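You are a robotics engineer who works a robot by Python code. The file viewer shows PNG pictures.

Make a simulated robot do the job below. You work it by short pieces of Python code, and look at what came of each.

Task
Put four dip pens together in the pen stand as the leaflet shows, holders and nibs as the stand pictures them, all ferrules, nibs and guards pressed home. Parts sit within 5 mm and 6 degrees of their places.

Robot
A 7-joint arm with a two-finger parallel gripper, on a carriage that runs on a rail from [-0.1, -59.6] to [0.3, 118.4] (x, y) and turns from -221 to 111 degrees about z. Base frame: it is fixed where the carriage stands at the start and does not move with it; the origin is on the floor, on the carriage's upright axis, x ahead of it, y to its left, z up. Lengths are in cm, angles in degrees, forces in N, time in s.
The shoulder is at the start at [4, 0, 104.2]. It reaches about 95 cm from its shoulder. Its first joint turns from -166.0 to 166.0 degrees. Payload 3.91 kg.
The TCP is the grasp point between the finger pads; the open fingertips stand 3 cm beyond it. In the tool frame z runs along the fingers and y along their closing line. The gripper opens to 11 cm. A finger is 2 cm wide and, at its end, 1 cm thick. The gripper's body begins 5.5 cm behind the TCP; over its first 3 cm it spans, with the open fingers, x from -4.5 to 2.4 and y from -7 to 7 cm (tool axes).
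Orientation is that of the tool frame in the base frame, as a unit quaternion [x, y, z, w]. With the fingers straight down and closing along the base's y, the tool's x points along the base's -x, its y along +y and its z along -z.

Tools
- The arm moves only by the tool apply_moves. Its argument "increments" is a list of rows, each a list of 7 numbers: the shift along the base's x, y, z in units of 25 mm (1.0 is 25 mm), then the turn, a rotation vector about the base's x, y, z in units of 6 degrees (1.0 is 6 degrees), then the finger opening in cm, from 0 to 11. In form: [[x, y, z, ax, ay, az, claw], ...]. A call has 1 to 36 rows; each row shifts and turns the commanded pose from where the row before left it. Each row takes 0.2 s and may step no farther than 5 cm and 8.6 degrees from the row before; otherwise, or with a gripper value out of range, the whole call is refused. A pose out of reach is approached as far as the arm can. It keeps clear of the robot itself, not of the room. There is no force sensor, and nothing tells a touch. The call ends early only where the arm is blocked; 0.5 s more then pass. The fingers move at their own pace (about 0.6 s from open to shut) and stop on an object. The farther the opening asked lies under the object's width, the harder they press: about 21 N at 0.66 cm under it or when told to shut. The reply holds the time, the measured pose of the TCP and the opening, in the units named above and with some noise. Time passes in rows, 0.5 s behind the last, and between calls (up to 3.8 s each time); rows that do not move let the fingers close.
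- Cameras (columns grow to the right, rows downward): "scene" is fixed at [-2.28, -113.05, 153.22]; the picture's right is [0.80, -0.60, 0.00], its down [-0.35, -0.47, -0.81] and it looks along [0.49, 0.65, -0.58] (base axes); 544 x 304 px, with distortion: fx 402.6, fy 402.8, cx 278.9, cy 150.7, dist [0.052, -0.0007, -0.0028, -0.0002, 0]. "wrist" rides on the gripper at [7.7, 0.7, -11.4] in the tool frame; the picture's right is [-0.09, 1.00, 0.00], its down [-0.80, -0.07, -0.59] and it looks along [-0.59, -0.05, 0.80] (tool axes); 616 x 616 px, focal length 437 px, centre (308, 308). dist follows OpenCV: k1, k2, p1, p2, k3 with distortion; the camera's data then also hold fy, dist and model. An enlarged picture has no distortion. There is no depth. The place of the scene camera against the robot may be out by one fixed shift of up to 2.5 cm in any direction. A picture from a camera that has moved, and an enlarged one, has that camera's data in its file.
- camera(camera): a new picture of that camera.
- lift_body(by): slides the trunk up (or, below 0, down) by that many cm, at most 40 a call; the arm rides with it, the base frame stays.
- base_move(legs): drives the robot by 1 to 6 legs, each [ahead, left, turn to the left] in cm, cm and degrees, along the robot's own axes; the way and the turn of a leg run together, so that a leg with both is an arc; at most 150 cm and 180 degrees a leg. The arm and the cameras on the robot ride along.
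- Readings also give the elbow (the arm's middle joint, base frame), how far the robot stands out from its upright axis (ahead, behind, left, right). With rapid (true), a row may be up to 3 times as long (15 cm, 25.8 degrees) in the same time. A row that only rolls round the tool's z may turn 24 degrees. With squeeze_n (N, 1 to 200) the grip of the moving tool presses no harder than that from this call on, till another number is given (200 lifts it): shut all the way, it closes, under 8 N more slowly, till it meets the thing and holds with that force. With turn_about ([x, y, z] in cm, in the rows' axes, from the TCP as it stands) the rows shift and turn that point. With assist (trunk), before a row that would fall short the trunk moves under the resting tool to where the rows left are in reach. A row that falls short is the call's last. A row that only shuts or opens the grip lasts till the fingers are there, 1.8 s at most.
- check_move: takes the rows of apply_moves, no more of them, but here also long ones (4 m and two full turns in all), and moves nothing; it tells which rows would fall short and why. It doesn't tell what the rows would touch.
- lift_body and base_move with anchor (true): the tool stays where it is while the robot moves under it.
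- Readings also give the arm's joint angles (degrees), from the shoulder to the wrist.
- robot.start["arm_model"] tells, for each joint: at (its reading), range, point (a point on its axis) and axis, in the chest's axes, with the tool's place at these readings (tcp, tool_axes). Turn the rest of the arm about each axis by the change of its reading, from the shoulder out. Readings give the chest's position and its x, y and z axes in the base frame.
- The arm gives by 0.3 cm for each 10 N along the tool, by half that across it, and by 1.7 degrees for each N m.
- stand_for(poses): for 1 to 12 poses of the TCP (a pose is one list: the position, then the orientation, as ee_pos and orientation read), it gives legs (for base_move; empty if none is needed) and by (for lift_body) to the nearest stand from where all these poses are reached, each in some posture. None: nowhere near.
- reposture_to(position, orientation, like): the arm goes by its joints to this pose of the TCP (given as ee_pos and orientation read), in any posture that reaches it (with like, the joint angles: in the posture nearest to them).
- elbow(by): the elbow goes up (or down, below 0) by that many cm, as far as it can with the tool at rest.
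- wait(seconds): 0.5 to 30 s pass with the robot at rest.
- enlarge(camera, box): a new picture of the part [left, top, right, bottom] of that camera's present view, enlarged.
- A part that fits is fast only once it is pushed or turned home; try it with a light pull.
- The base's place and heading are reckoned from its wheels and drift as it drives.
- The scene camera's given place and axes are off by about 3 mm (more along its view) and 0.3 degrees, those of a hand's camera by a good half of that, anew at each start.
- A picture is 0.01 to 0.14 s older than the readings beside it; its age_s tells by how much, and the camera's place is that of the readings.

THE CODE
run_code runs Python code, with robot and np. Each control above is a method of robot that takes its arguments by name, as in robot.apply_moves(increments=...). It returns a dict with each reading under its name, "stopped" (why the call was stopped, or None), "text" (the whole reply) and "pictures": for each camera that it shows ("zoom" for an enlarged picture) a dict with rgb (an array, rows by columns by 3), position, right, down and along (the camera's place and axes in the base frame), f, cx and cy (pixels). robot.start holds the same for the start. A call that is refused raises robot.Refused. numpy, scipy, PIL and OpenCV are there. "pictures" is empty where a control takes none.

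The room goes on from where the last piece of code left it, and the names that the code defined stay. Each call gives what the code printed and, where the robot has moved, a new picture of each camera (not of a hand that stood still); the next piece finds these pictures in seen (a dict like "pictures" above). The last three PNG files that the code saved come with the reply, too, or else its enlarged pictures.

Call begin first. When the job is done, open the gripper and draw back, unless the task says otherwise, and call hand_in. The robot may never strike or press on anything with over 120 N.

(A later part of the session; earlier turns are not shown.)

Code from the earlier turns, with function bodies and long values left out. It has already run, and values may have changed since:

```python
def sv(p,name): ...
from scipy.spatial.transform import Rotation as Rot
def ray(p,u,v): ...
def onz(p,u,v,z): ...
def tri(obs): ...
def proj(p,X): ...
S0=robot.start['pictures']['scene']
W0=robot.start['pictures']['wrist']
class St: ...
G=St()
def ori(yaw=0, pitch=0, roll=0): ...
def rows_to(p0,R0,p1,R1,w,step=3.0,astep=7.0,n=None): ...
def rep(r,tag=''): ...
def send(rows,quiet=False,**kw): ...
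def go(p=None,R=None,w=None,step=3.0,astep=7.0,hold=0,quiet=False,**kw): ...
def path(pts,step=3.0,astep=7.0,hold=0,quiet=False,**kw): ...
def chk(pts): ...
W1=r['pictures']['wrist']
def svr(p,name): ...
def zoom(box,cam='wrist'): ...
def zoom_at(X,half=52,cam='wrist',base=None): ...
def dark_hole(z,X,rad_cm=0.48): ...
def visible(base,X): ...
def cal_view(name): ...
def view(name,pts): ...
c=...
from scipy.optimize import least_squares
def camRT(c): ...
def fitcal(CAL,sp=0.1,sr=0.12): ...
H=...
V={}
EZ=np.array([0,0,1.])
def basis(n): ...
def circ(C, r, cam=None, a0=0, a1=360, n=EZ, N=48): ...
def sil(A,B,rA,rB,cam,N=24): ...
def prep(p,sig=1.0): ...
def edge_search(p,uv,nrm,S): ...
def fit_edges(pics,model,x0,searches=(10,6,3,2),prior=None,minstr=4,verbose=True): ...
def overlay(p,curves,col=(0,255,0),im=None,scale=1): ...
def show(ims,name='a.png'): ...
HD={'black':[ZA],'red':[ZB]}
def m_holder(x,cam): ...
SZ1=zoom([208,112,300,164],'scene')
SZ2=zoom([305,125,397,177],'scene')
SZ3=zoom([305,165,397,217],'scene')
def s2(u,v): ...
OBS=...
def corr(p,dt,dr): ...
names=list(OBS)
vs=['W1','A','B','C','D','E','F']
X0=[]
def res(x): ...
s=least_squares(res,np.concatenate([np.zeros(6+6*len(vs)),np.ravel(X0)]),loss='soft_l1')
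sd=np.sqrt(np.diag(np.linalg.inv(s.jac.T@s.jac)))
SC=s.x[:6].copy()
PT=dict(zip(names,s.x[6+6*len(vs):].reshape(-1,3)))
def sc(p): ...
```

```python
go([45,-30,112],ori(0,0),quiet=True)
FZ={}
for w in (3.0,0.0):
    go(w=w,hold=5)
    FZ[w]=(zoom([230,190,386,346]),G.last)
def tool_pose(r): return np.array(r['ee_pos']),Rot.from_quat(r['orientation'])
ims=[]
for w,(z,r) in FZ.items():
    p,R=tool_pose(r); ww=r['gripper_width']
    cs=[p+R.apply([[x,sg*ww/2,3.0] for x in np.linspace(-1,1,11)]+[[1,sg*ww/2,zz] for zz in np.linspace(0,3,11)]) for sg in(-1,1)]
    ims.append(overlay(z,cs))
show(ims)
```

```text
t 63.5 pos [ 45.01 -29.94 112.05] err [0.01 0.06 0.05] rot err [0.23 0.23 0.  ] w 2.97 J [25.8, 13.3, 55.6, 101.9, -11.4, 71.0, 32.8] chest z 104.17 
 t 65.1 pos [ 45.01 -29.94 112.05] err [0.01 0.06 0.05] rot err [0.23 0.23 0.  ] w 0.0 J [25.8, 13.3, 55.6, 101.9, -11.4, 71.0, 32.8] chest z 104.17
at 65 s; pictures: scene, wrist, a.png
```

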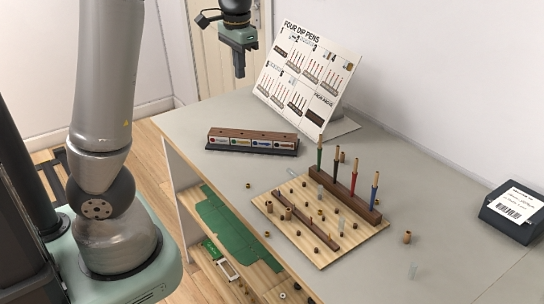

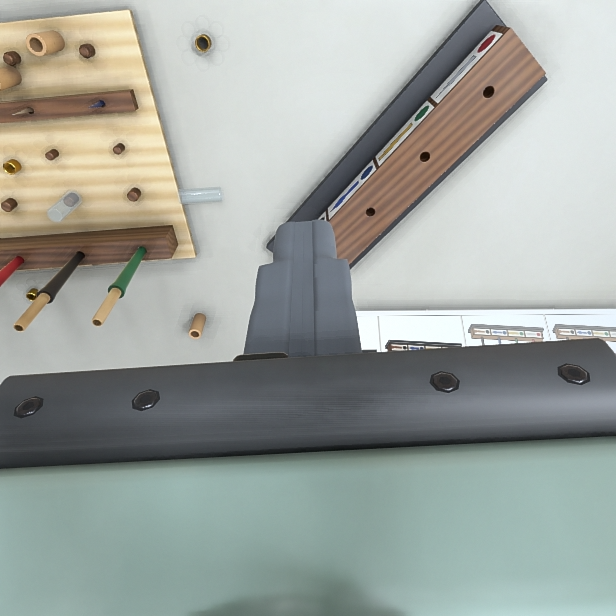

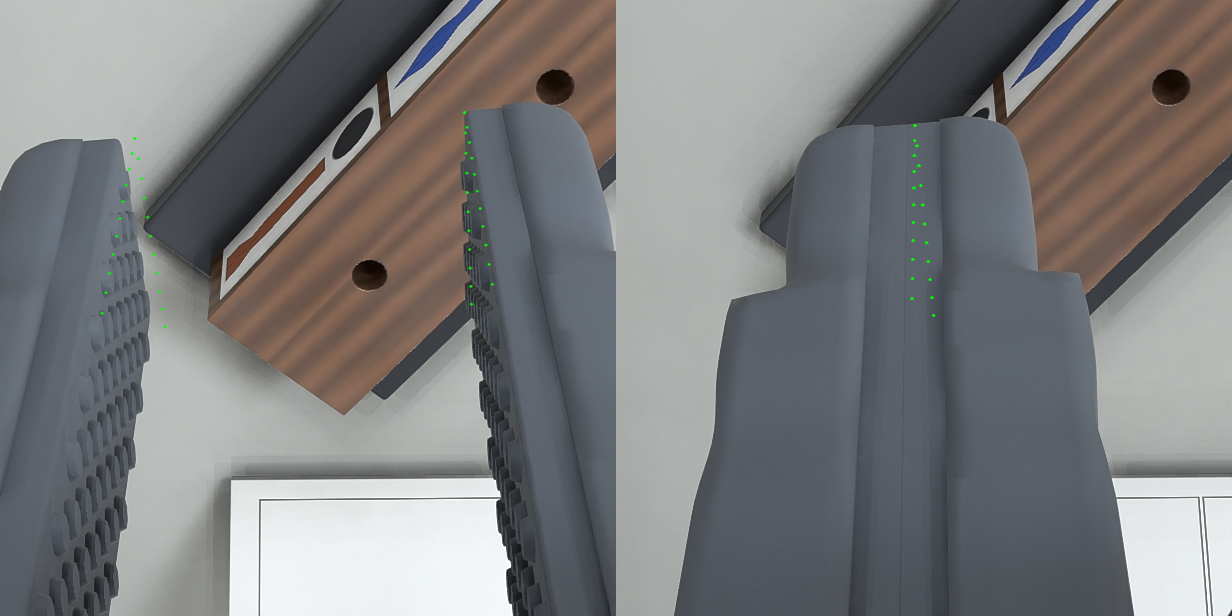

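```python
WC_dr=np.array([-0.04,0.057,0.024]); WC_dt=np.array([0.059,-0.03,-0.02])
def wc(p):
    if p.get('_wc'): return p
    q=dict(p); Rc,tc=camRT(p); R2=Rc@Rot.from_rotvec(np.radians(WC_dr)).as_matrix()
    q['right'],q['down'],q['along']=R2.T; q['position']=tc+Rc@WC_dt; q['_wc']=True; q['_rep']=(Rc,tc); return q
# mount from pairs
prs=[(W0,robot.start),(FZ[0.0][0],FZ[0.0][1]),(c if False else V['F'],None)][:2]
for p,r in prs:
    Rc,tc=camRT(p); pp,R=tool_pose(r); print((R.inv().as_matrix()@Rc).T, R.inv().apply(tc-pp))
go(w=3.0,quiet=True)
path([([50,-50,108],ori(0,0)),([57.46,-60.92,104],ori(0,0)),([57.46,-60.92,100],ori(0,0))],hold=3)
b=robot.camera(camera='wrist')['pictures']['wrist']
Rc,tc=camRT(b); pp,R=tool_pose(G.last); print((R.inv().as_matrix()@Rc).T, R.inv().apply(tc-pp))
z=wc(zoom_at(np.array([57.46,-60.92,93.8]),base=b))
def m_ten(x,cam):
    T=x[:3]; rt=x[3]; L=x[4]; rs=x[5]; ri=x[6]; B=T+np.array([x[7],x[8],-L])
    return sil(B+0.3*EZ,T-0.2*EZ,rt,rt,cam)+[circ(B,rt,cam,-70,70,N=20),circ(B,rs,cam,85,125,N=10),circ(B,rs,cam,-125,-85,N=10),circ(B,rs,cam,-70,70,N=16),circ(T-0.04*EZ,ri,cam,-70,70,N=20)]
x=np.array([57.46,-60.92,95.54,0.45,4.3,0.71,0.3,0,0])
show(overlay(z,m_ten(x,z)))
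```

```text
[[-0.09   0.996  0.001]
 [-0.803 -0.072 -0.592]
 [-0.589 -0.054  0.806]] [  7.747   0.8   -11.466]
[[-0.087  0.996  0.003]
 [-0.8   -0.068 -0.596]
 [-0.594 -0.054  0.803]] [  7.745   0.715 -11.266]
 t 69.2 pos [ 57.29 -60.96 100.11] err [-0.17 -0.04  0.11] rot err [0.23 0.23 0.  ] w 3.02 J [42.9, 35.7, 40.5, 90.0, -24.9, 63.8, 3.5] chest z 104.2 
[[-0.089  0.996  0.001]
 [-0.8   -0.071 -0.595]
 [-0.593 -0.054  0.803]] [  7.725   0.725 -11.356]
at 69 s; pictures: scene, wrist, a.png
```

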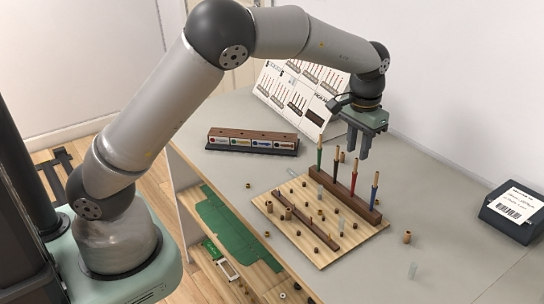

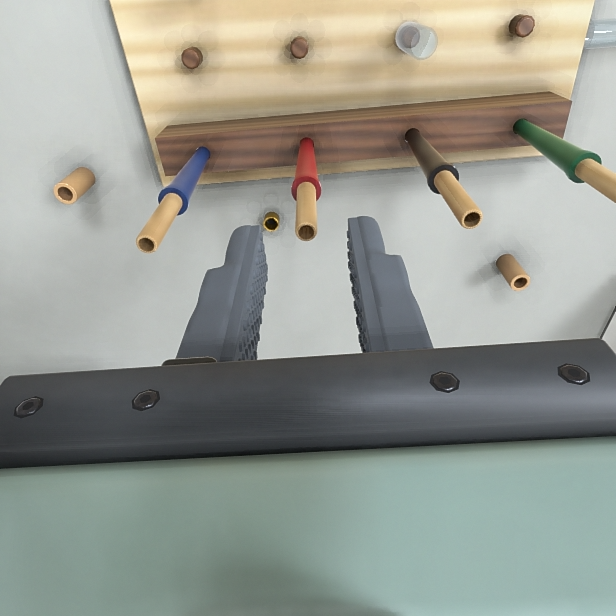

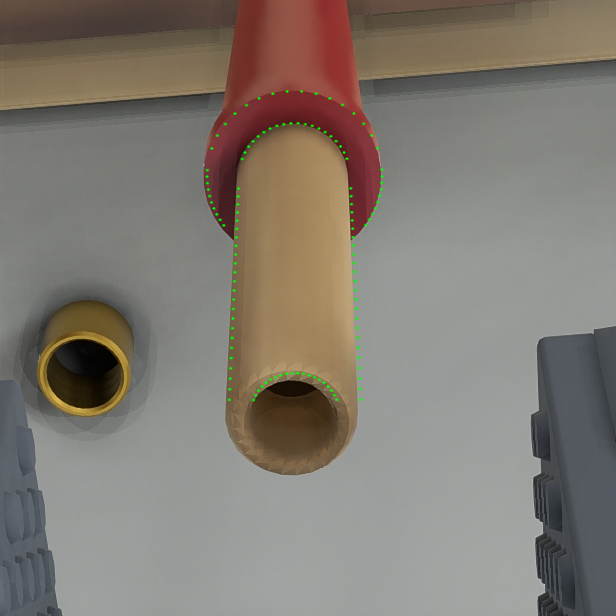

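```python
Mm=np.array([[-0.089,0.996,0.001],[-0.801,-0.071,-0.594],[-0.592,-0.054,0.804]]).T
U,_,Vt=np.linalg.svd(Mm); Mm=U@Vt; Mt=np.array([7.73,0.715,-11.39])
def tool_of(z):
    Rc,tc=z['_rep'] if z.get('_wc') else camRT(z)
    R=Rot.from_matrix(Rc@Mm.T); return tc-R.apply(Mt),R
def wbase(): return robot.camera(camera='wrist')['pictures']['wrist']
def wz(X,half=52,base=None): return wc(zoom_at(np.array(X,float),half=half,base=base))
x=fit_edges([z],lambda x,c:m_ten(np.r_[x[0],x[1],95.54,x[2:6],0,x[6]],c),[57.46,-60.92,0.45,4.3,0.71,0.3,0],searches=(8,5,3,2))
tp,tR=tool_of(z); print(tp, np.array([x[0],x[1],95.54])-tp)
d=np.array([x[0],x[1],95.54])-tp
go(G.p+[d[0],d[1],0],hold=2)
go([G.p[0],G.p[1],95.3],step=1.5,hold=3)
z=wz([57.46,-60.92,93.5],half=70)
show(overlay(z,m_ten(np.r_[x[0],x[1],95.54,x[2:6],0,x[6]],z)))
```

```text
fit [ 57.501 -60.948   0.452   4.394   0.723   0.288   0.005] med|r| 0.10 n 124/124
[ 57.309 -60.955 100.087] [ 0.192  0.007 -4.547]
 t 69.9 pos [ 57.55 -60.84 100.06] err [-0.102  0.073  0.06 ] rot err [0.23 0.23 0.  ] w 3.02 J [42.8, 35.9, 40.5, 89.7, -25.0, 64.0, 3.5] chest z 104.2 
 t 71.4 pos [ 57.39 -60.89  95.28] err [-0.262  0.023 -0.02 ] rot err [0.23 0.23 0.  ] w 3.02 J [41.3, 39.0, 38.0, 92.4, -27.0, 58.3, 5.1] chest z 104.2
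at 71 s; pictures: scene, wrist, a.png
```

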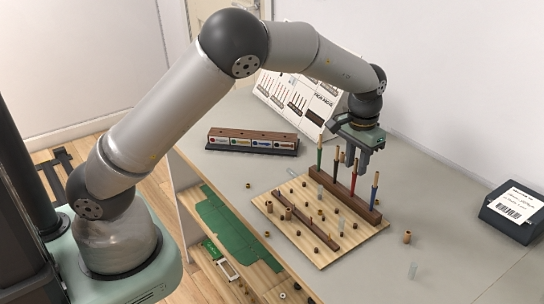

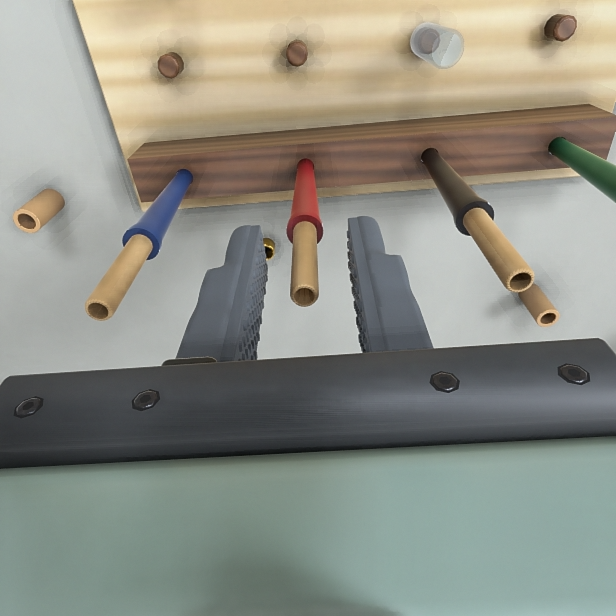

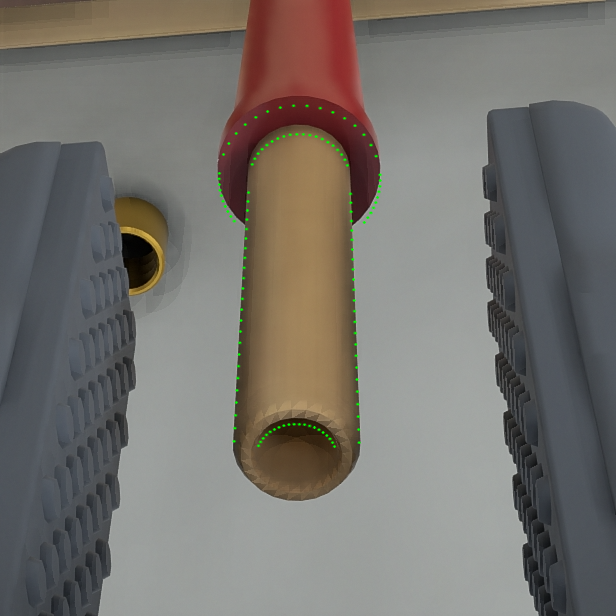

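```python
go(w=1.4,hold=2,quiet=True)
go(w=0.0,hold=2,squeeze_n=6)
go(w=0.0,hold=3,squeeze_n=20)
z1=wz([57.46,-60.92,90],half=90)
go(G.p+[0,0,4],step=0.8,hold=1)
go(G.p+[0,0,3],step=1.5,hold=3)
z2=wz(G.p+[0,0,-9],half=90)
sz=sc(zoom([310,125,420,187],'scene'))
show([z1,z2]); show(overlay(sz,[],scale=2),'b.png')
```

```text
t 73.6 pos [ 57.39 -60.9   95.28] err [-0.262  0.013 -0.02 ] rot err [0.23 0.23 0.  ] w 0.84 J [41.3, 39.0, 38.0, 92.4, -27.0, 58.3, 5.1] chest z 104.2 
 t 74.5 pos [ 57.39 -60.9   95.28] err [-0.262  0.013 -0.02 ] rot err [0.23 0.23 0.  ] w 0.84 J [41.3, 39.0, 38.0, 92.4, -27.0, 58.3, 5.1] chest z 104.2 
 t 75.9 pos [ 57.42 -61.01  99.19] err [-0.232 -0.097 -0.11 ] rot err [0.23 0.23 0.  ] w 0.87 J [42.7, 36.4, 40.5, 90.1, -25.5, 63.3, 3.9] chest z 104.15 
 t 77.0 pos [ 57.44 -60.94 102.37] err [-0.212 -0.027  0.07 ] rot err [0.23 0.23 0.  ] w 0.87 J [43.0, 34.5, 41.1, 88.0, -23.8, 66.8, 2.6] chest z 104.15
at 77 s; pictures: scene, wrist, a.png, b.png
```

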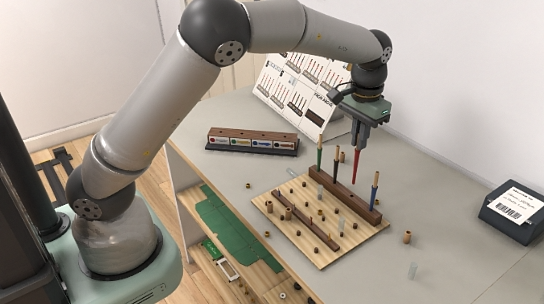

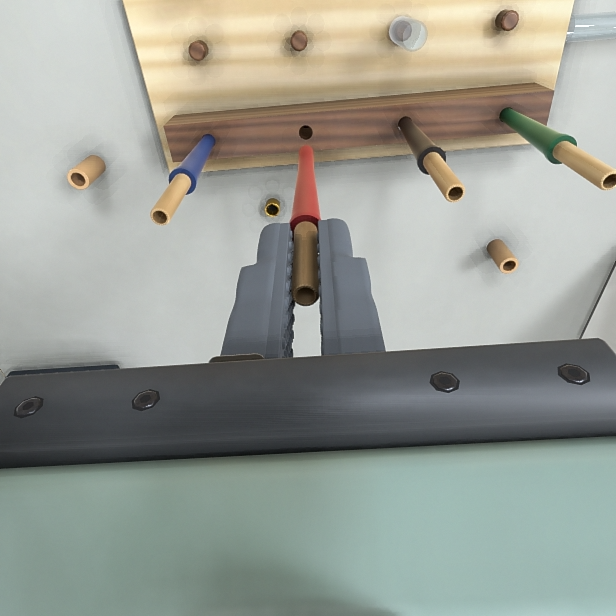

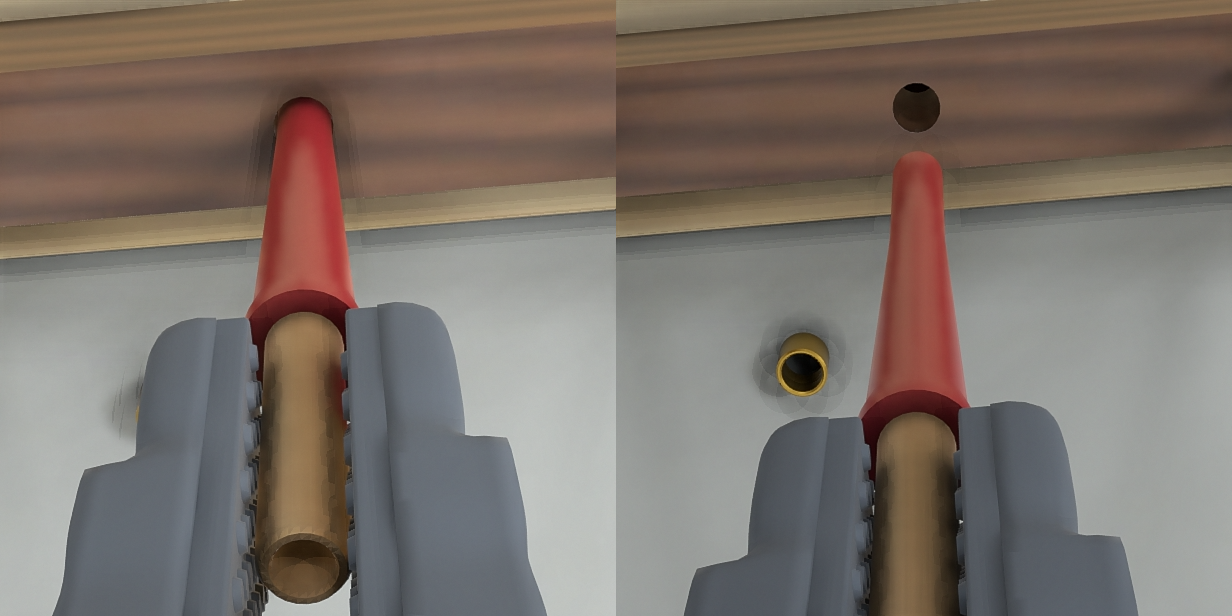

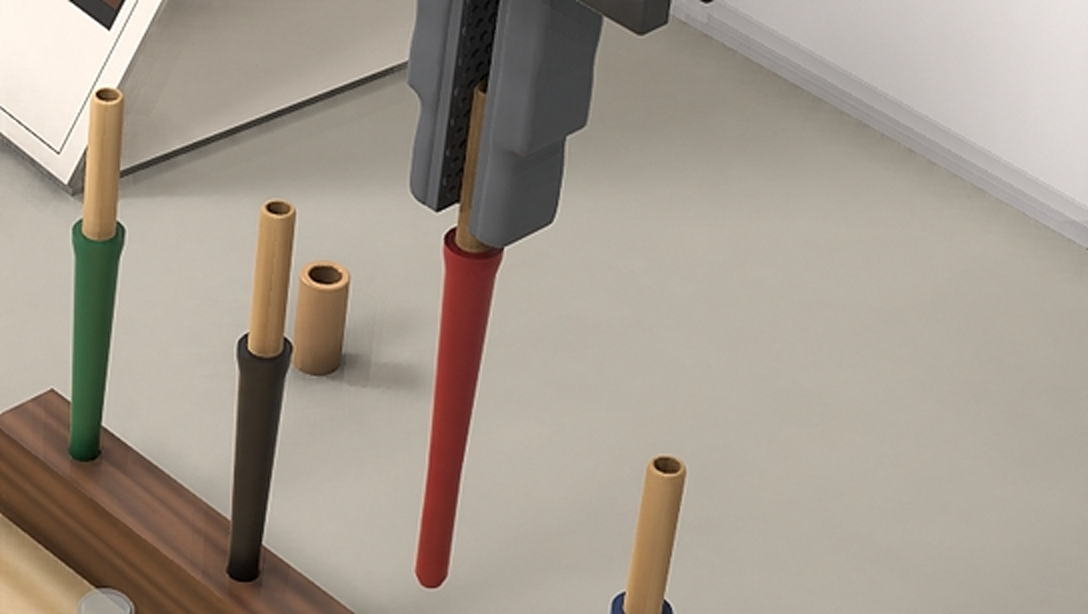

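```python
def on_axis(p,u,v,xy):
    o,d=ray(p,u,v); t=((np.array(xy[:2])-o[:2])@d[:2])/(d[:2]@d[:2]); X=o+t*d; return X,np.linalg.norm(X[:2]-xy[:2])
tp,tR=tool_of(z2)
print('tool',tp)
print('tip',on_axis(sz,*s2(431,580),[57.5,-60.95]),'shoulder',on_axis(sz,*s2(473,243),[57.5,-60.95]))
print('green top',on_axis(sz,*s2(107,95),PT['green']),'green sh',on_axis(sz,*s2(98,232),PT['green']),'rack',on_axis(sz,*s2(85,452),PT['green']))
print('tri tip',tri([(sz,*s2(431,578)),(z2,917-616,172)]))
path([([G.p[0],G.p[1],113],),([50,-40,113],),([H[0][0],H[0][1],108],),([H[0][0],H[0][1],102],)],step=3,hold=3)
z=wz(H[0]+[0,0,1]); S=sc(robot.camera(camera='scene')['pictures']['scene'])
def sz_at(X,half=46): return sc(zoom_at(np.array(X,float),half=half,cam='scene',base=S))
sz=sz_at(H[0]+[0,0,3])
show([overlay(z,[circ(H[0],0.46)]),overlay(sz,[circ(H[0],0.46)],scale=2)])
```

```text
tool [ 57.411 -60.916 102.272]
tip (array([ 57.463, -60.906,  87.611]), np.float64(0.05773975614960834)) shoulder (array([ 57.428, -60.864,  98.147]), np.float64(0.11154881714241552))
green top (array([ 57.533, -47.813,  95.533]), np.float64(9.197338656157657e-05)) green sh (array([ 57.528, -47.808,  91.087]), np.float64(0.006771809296344221)) rack (array([ 57.549, -47.828,  83.478]), np.float64(0.022526406266297157))
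tri tip (array([ 57.392, -60.937,  87.731]), [0.016, 0.016])
 t 82.3 pos [ 45.13 -15.17 101.95] err [-0.188 -0.132 -0.05 ] rot err [ 0.23 -0.11  0.  ] w 0.86 J [-1.6, 31.6, 48.9, 96.7, -26.0, 63.6, 58.1] chest z 104.05
at 82 s; pictures: scene, wrist, a.png
```

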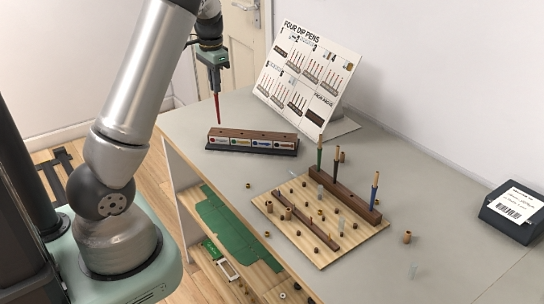

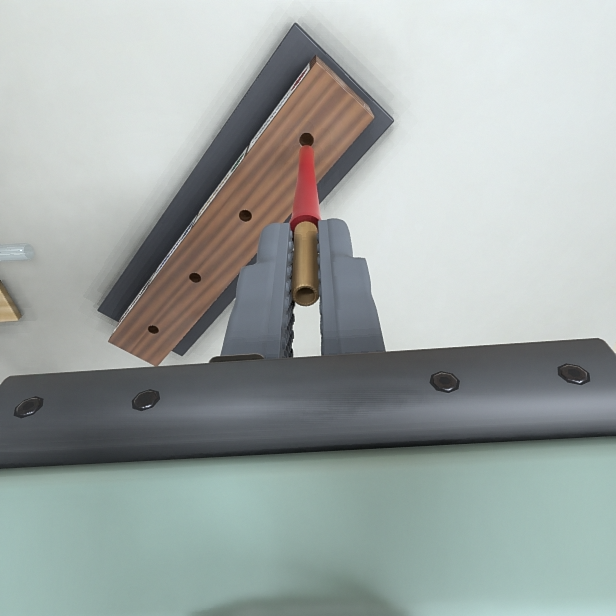

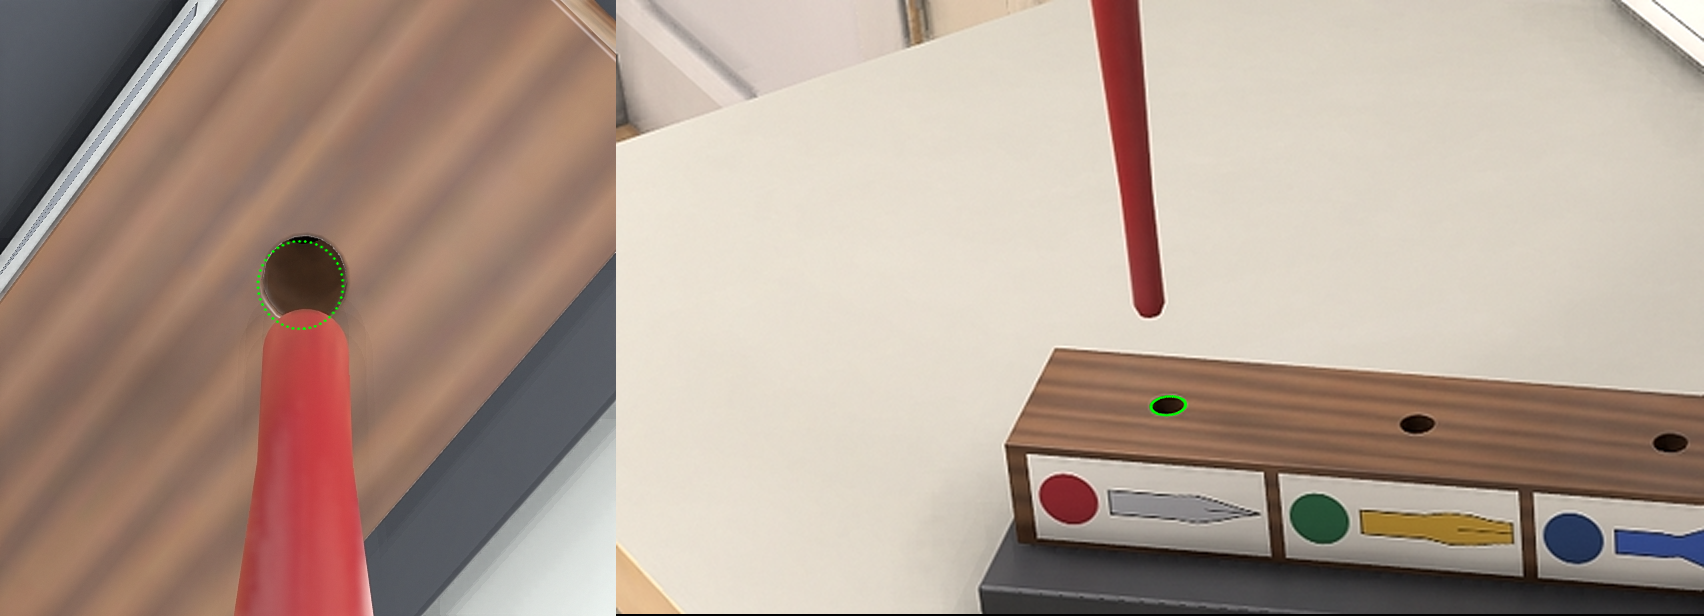

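```python
def shift(p,d):
    q=dict(p); q['position']=np.array(p['position'])+d; return q
def reg_hole(z,h,a0=-100,a1=100):
    x=fit_edges([z],lambda x,c:[circ(np.r_[x[:2],h[2]],x[2],c,a0,a1,N=40)],[h[0],h[1],0.45],searches=(12,7,4,2),prior=lambda x:[(x[2]-0.45)/0.004],verbose=False)
    return shift(z,np.r_[h[:2]-x[:2],0]),x
def m_tip(x,cam):
    P=np.array(x[:3]); 
    return sil(P+0.35*EZ,P+2.4*EZ,x[3],x[3]+x[4],cam)
def meas_tip(h,zoff=-14.68,name='a.png'):
    z=wz(h+[0,0,1]); sz=sz_at(h+[0,0,2]); tp,tR=tool_of(z)
    z2,xh=reg_hole(z,h); tp=tp+z2['position']-z['position']
    x=fit_edges([z2,sz],lambda x,c:m_tip([x[0],x[1],tp[2]+zoff,x[2],x[3]],c),[tp[0],tp[1],0.41,0.01],searches=(8,5,3,2))
    print('hole fit',xh-np.r_[h[:2],0],'tool',tp,'tip-hole',np.r_[x[:2],tp[2]+zoff]-h)
    P=np.r_[x[:2],tp[2]+zoff]
    show([overlay(z2,[circ(h,0.45)]+m_tip(np.r_[P,x[2:]],z2)),overlay(sz,[circ(h,0.45,N=12),P[None]]+m_tip(np.r_[P,x[2:]],sz),scale=2)[:,240:850]],name)
    return P-h
d=meas_tip(H[0])
go(G.p-[d[0],d[1],d[2]-0.7],step=1,hold=3)
d=meas_tip(H[0],name='b.png')
```

```text
fit [ 45.084 -15.021   0.416   0.003] med|r| 0.30 n 96/96
hole fit [-0.054  0.052  0.449] tool [ 45.133 -15.098 101.871] tip-hole [-0.233  0.016  2.841]
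 t 83.6 pos [ 45.33 -15.13  99.86] err [-0.221 -0.076  0.001] rot err [ 0.23 -0.11  0.  ] w 0.86 J [-2.4, 33.2, 47.6, 97.7, -27.2, 61.3, 58.7] chest z 104.05 
fit [ 45.356 -15.024   0.414   0.004] med|r| 0.23 n 96/96
hole fit [ 0.091 -0.132  0.437] tool [ 45.352 -15.082  99.902] tip-hole [0.039 0.013 0.872]
at 84 s; pictures: scene, wrist, a.png, b.png
```

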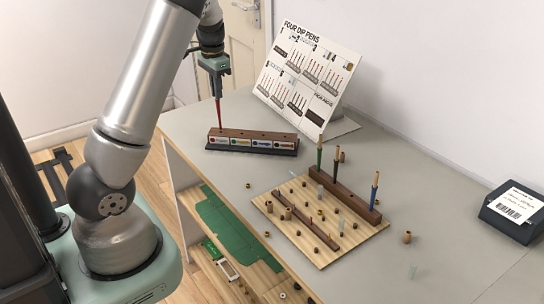

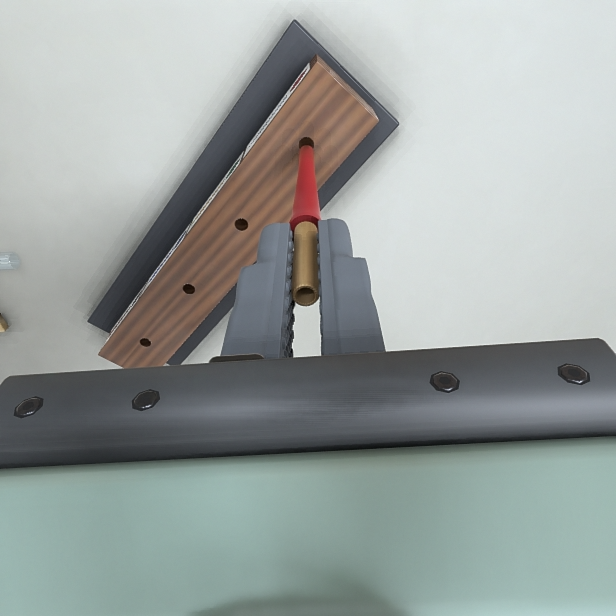

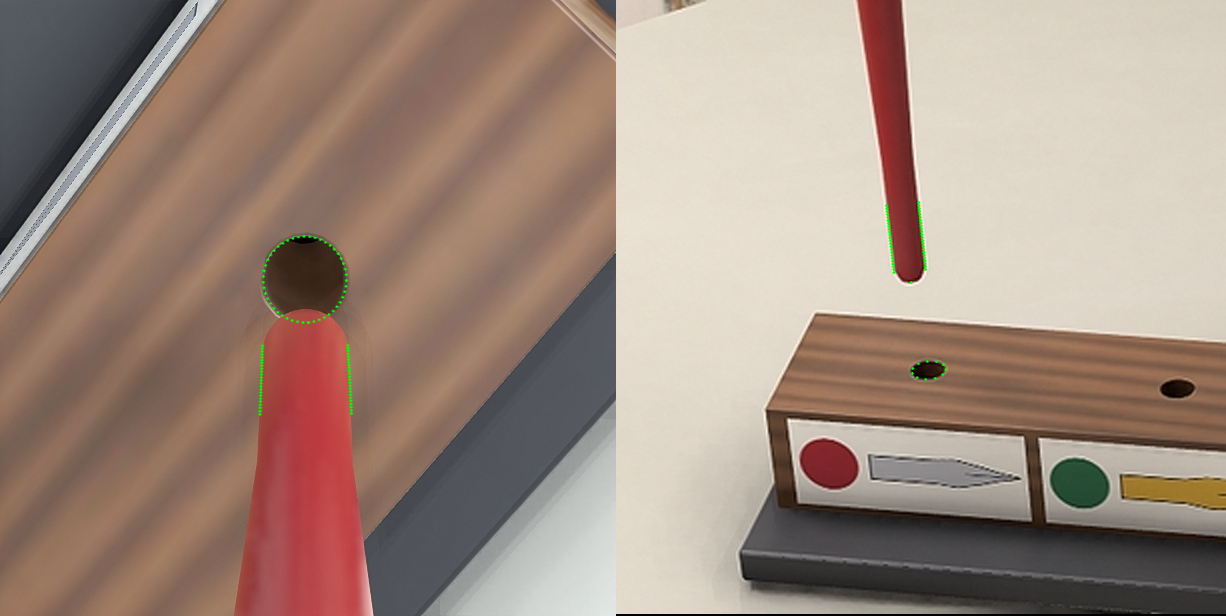

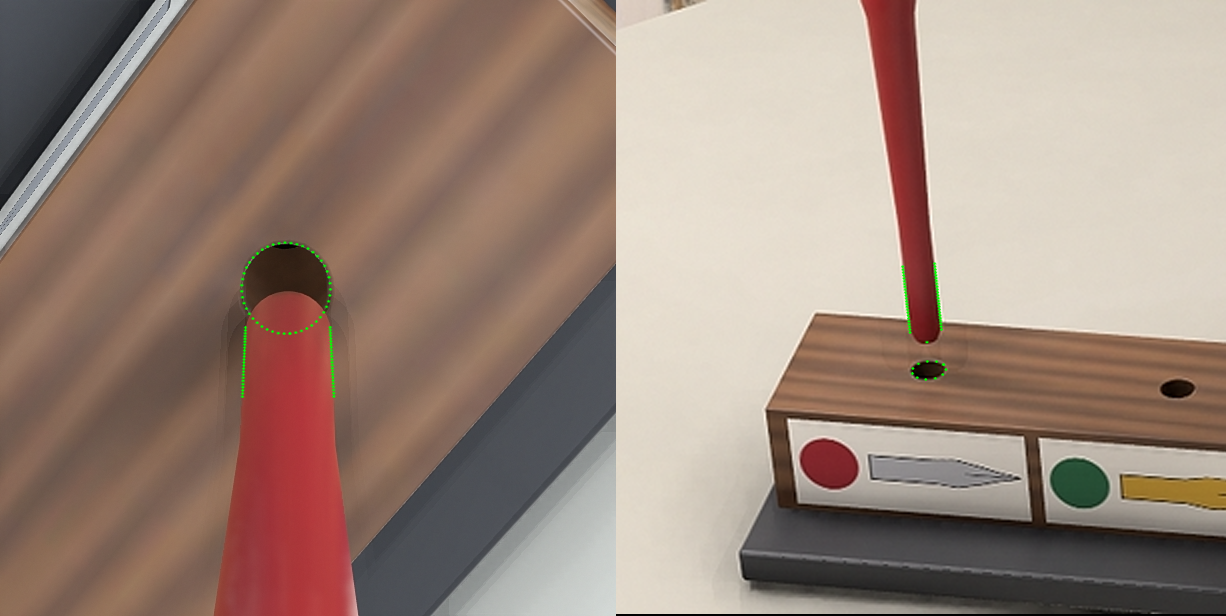

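```python
go(G.p+[-0.02,0,-1.6],step=0.3,hold=1)
go(G.p+[0,0,-1.5],step=0.3,hold=3)
z=wz(H[0]+[0,0,5],half=90); sz=sz_at(H[0]+[0,0,6],half=60)
show([overlay(z,[]),overlay(sz,[],scale=2)[:,240:850]])
```

```text
t 85.2 pos [ 45.43 -15.15  98.32] err [-0.101 -0.096  0.061] rot err [ 0.23 -0.11  0.  ] w 0.86 J [-3.1, 34.2, 46.6, 98.7, -28.1, 59.3, 59.5] chest z 104.05 
 t 86.8 pos [ 45.33 -15.22  96.74] err [-0.201 -0.166 -0.019] rot err [ 0.23 -0.11  0.  ] w 0.86 J [-3.8, 35.2, 45.6, 99.6, -29.0, 57.5, 60.2] chest z 104.05
at 87 s; pictures: scene, wrist, a.png
```

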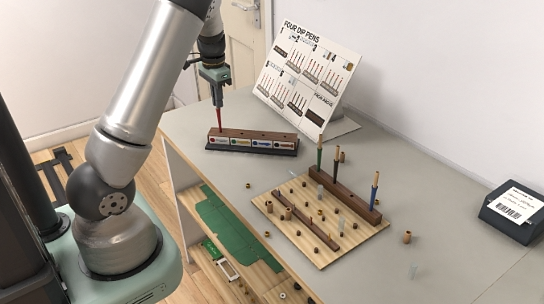

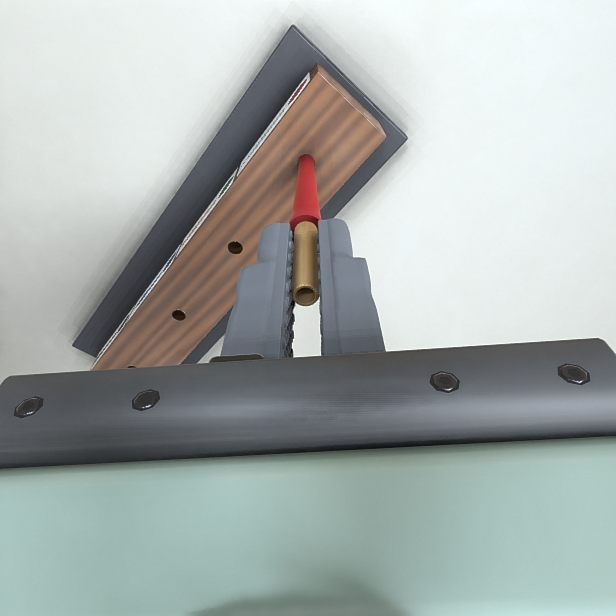

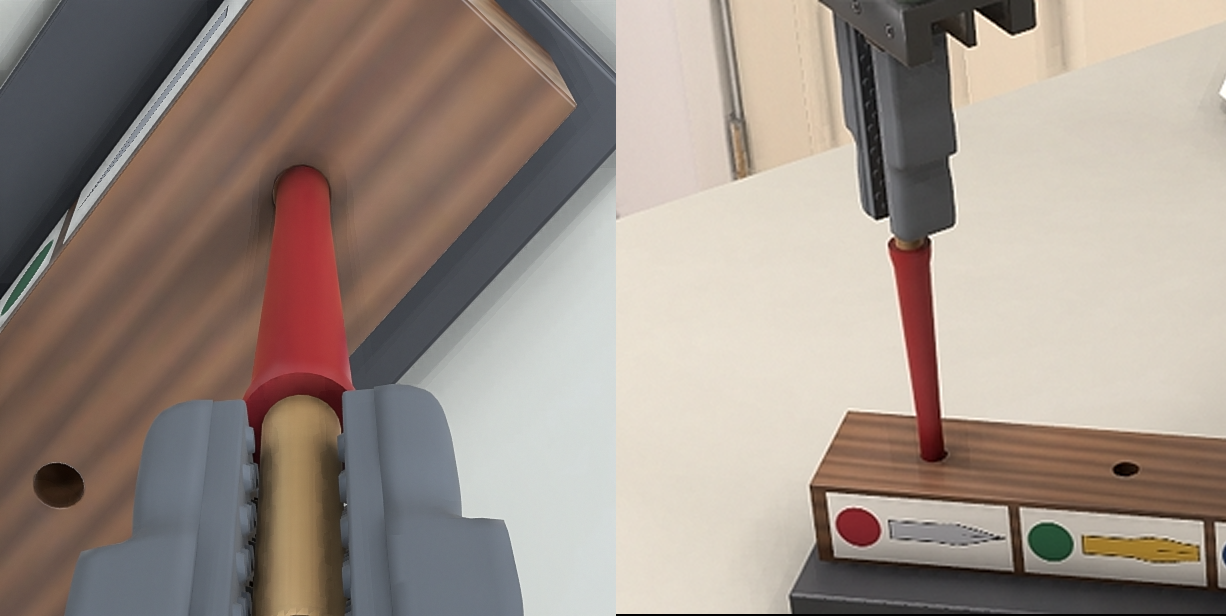

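```python
go(hold=2,squeeze_n=3,quiet=True)
go(G.p+[0,0,-1.4],step=0.25,hold=3)
z=wz(H[0]+[0,0,10],half=90)
go(w=3.0,hold=4)
z2=wz(H[0]+[0,0,10],half=70); sz=sz_at(H[0]+[0,0,6],half=60)
show([overlay(z,[]),overlay(z2,[]),overlay(sz,[],scale=2)[:,340:750]])
go(G.p+[0,0,5.5],step=1.5,hold=3)
z=wz(H[0]+[0,0,10.5]); sz=sz_at(H[0]+[0,0,7],half=60)
show([overlay(z,[]),overlay(sz,[],scale=2)],'b.png')
```

```text
t 89.6 pos [ 45.29 -15.17  95.4 ] err [-0.241 -0.116  0.041] rot err [ 0.23 -0.11  0.  ] w 0.88 J [-4.5, 36.1, 44.6, 100.3, -29.8, 55.9, 60.8] chest z 104.04 
 t 91.0 pos [ 45.21 -15.11  95.38] err [-0.321 -0.056  0.021] rot err [ 0.23 -0.11  0.  ] w 2.98 J [-4.5, 36.2, 44.6, 100.4, -29.9, 55.8, 60.8] chest z 104.05 
 t 92.5 pos [ 45.29 -15.28 100.8 ] err [-0.241 -0.226 -0.059] rot err [ 0.23 -0.11  0.  ] w 2.98 J [-2.1, 32.2, 48.0, 97.3, -26.4, 62.3, 58.2] chest z 104.04
at 93 s; pictures: scene, wrist, a.png, b.png
```

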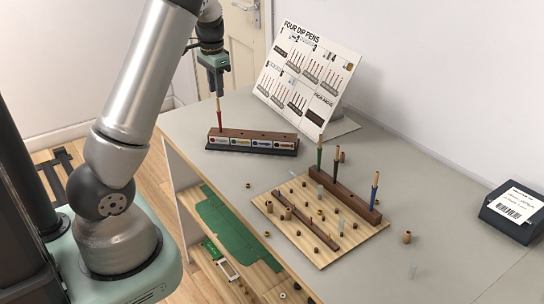

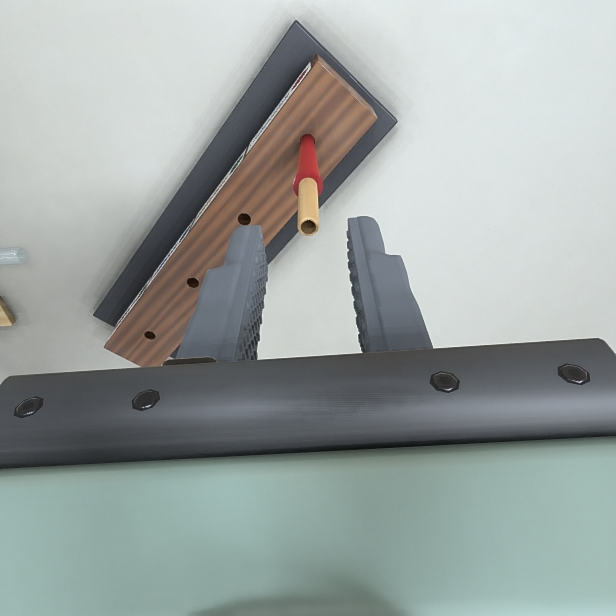

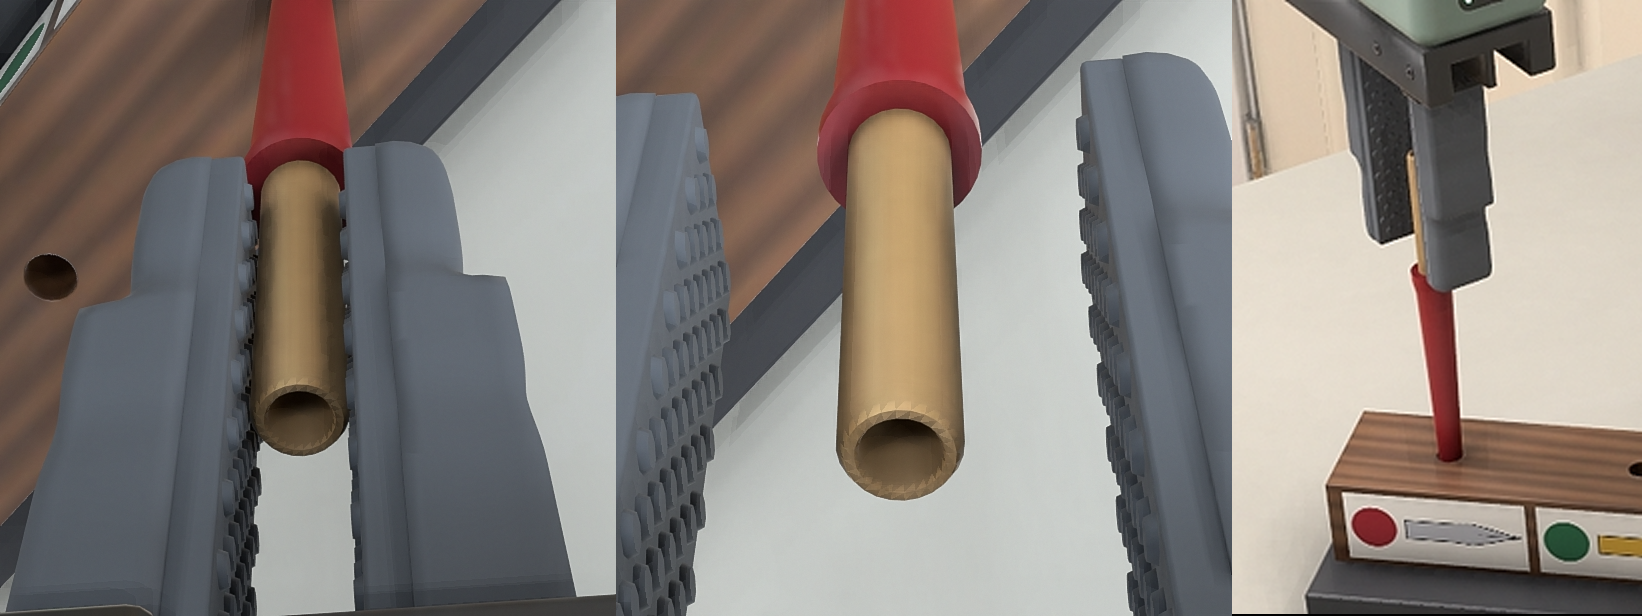

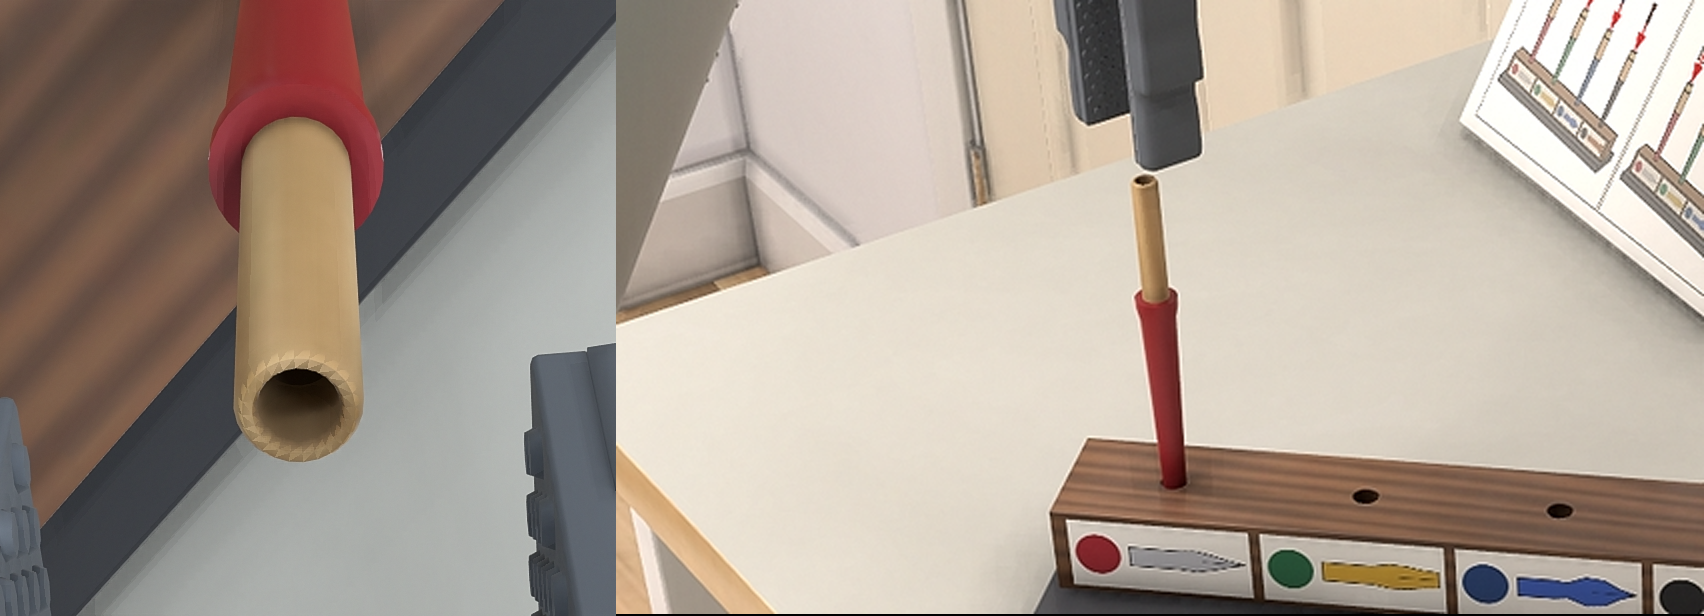

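```python
print('top',on_axis(sz,*s2(1145-616,180),H[0]),'sh',on_axis(sz,*s2(1156-616,297),H[0]))
TEN=lambda x,zt:np.r_[x[0],x[1],zt,0.452,4.4,0.723,0.288,0,0]
def meas_ten(X,half=52):
    z=wz(np.array(X)-[0,0,1.8],half=half)
    x=fit_edges([z],lambda x,c:m_ten(TEN(x,X[2]),c),X[:2],searches=(24,14,8,4,2))
    tp,tR=tool_of(z)
    return np.r_[x,X[2]],tp,overlay(z,m_ten(TEN(x,X[2]),z))
def pick_holder(X):
    X=np.array([X[0],X[1],95.54])
    path([([G.p[0],G.p[1],104],),([X[0],X[1],104],),([X[0],X[1],100],)],step=3.5,hold=3,squeeze_n=20)
    Xm,tp,im1=meas_ten(X); d=Xm-tp; print('offset',d)
    assert np.linalg.norm(d[:2])<0.6
    go(G.p+[d[0],d[1],0],hold=1,quiet=True)
    go([G.p[0],G.p[1],95.3],step=1.5,hold=3)
    Xm,tp,im2=meas_ten(X,half=70); d=Xm-tp; print('offset',d)
    assert np.linalg.norm(d[:2])<0.5
    go(G.p+[0,d[1],0],w=1.4,hold=2,quiet=True)
    go(w=0.0,hold=2,squeeze_n=6,quiet=True)
    go(w=0.0,hold=2,squeeze_n=20)
    assert 0.7<G.last['gripper_width']<1.0
    go(G.p+[0,0,4],step=0.8,quiet=True)
    go([G.p[0],G.p[1],113.5],step=3)
    show([im1,im2],'c.png')
def over_hole(h):
    path([([h[0]+0.15,h[1],113.5],),([h[0]+0.15,h[1],102],)],step=3,hold=3)
    d=meas_tip(h)
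    assert np.linalg.norm(d[:2])<0.7
    go(G.p-[d[0],d[1],d[2]-0.8],step=1,hold=3)
    return meas_tip(h,name='b.png')
pick_holder(PT['green']); d=over_hole(H[1])
```

```text
top (array([ 45.409, -15.084,  96.193]), np.float64(0.1023337584861477)) sh (array([ 45.363, -15.06 ,  91.766]), np.float64(0.05060742439863903))
 t 95.9 pos [ 57.42 -48.   100.11] err [-0.113 -0.187  0.11 ] rot err [ 0.23 -0.11  0.  ] w 2.98 J [33.7, 34.4, 45.1, 94.2, -26.5, 62.6, 18.9] chest z 104.41 
fit [ 57.501 -47.85 ] med|r| 0.27 n 124/124
offset [ 0.061  0.105 -4.536]
 t 97.9 pos [ 57.36 -47.92  95.25] err [-0.234 -0.213 -0.05 ] rot err [ 0.23 -0.11  0.  ] w 2.98 J [31.7, 37.5, 42.3, 97.1, -29.0, 56.8, 20.8] chest z 104.41 
fit [ 57.451 -47.885] med|r| 0.30 n 124/124
offset [ 0.163 -0.048  0.165]
 t 100.8 pos [ 57.36 -47.93  95.25] err [-0.234 -0.175 -0.05 ] rot err [ 0.23 -0.11  0.  ] w 0.85 J [31.7, 37.4, 42.2, 97.1, -29.0, 56.9, 20.9] chest z 104.41 
 t 103.7 pos [ 57.36 -47.99 113.43] err [-0.234 -0.235 -0.07 ] rot err [ 0.23 -0.11  0.11] w 0.85 J [34.6, 28.3, 48.7, 80.9, -20.9, 80.2, 14.1] chest z 104.43 
 t 107.1 pos [ 50.16 -19.87 101.84] err [-0.116 -0.024 -0.16 ] rot err [ 0.23 -0.11  0.  ] w 0.85 J [3.6, 33.7, 47.5, 93.2, -26.7, 64.9, 50.5] chest z 104.43 
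fit [ 50.216 -19.798   0.418  -0.   ] med|r| 0.20 n 96/96
hole fit [-0.022 -0.061  0.45 ] tool [ 50.225 -19.846 101.818] tip-hole [0.09  0.047 2.788]
 t 108.2 pos [ 49.99 -19.96  99.98] err [-0.196 -0.067 -0.032] rot err [ 0.23 -0.23  0.11] w 0.85 J [4.0, 35.2, 47.9, 94.9, -28.5, 62.8, 52.0] chest z 104.37 
fit [ 50.071 -19.855   0.418   0.   ] med|r| 0.15 n 96/96
hole fit [ 0.081 -0.131  0.43 ] tool [ 50.067 -19.895  99.982] tip-hole [-0.055 -0.009  0.952]
at 108 s; pictures: scene, wrist, c.png, a.png, b.png
```

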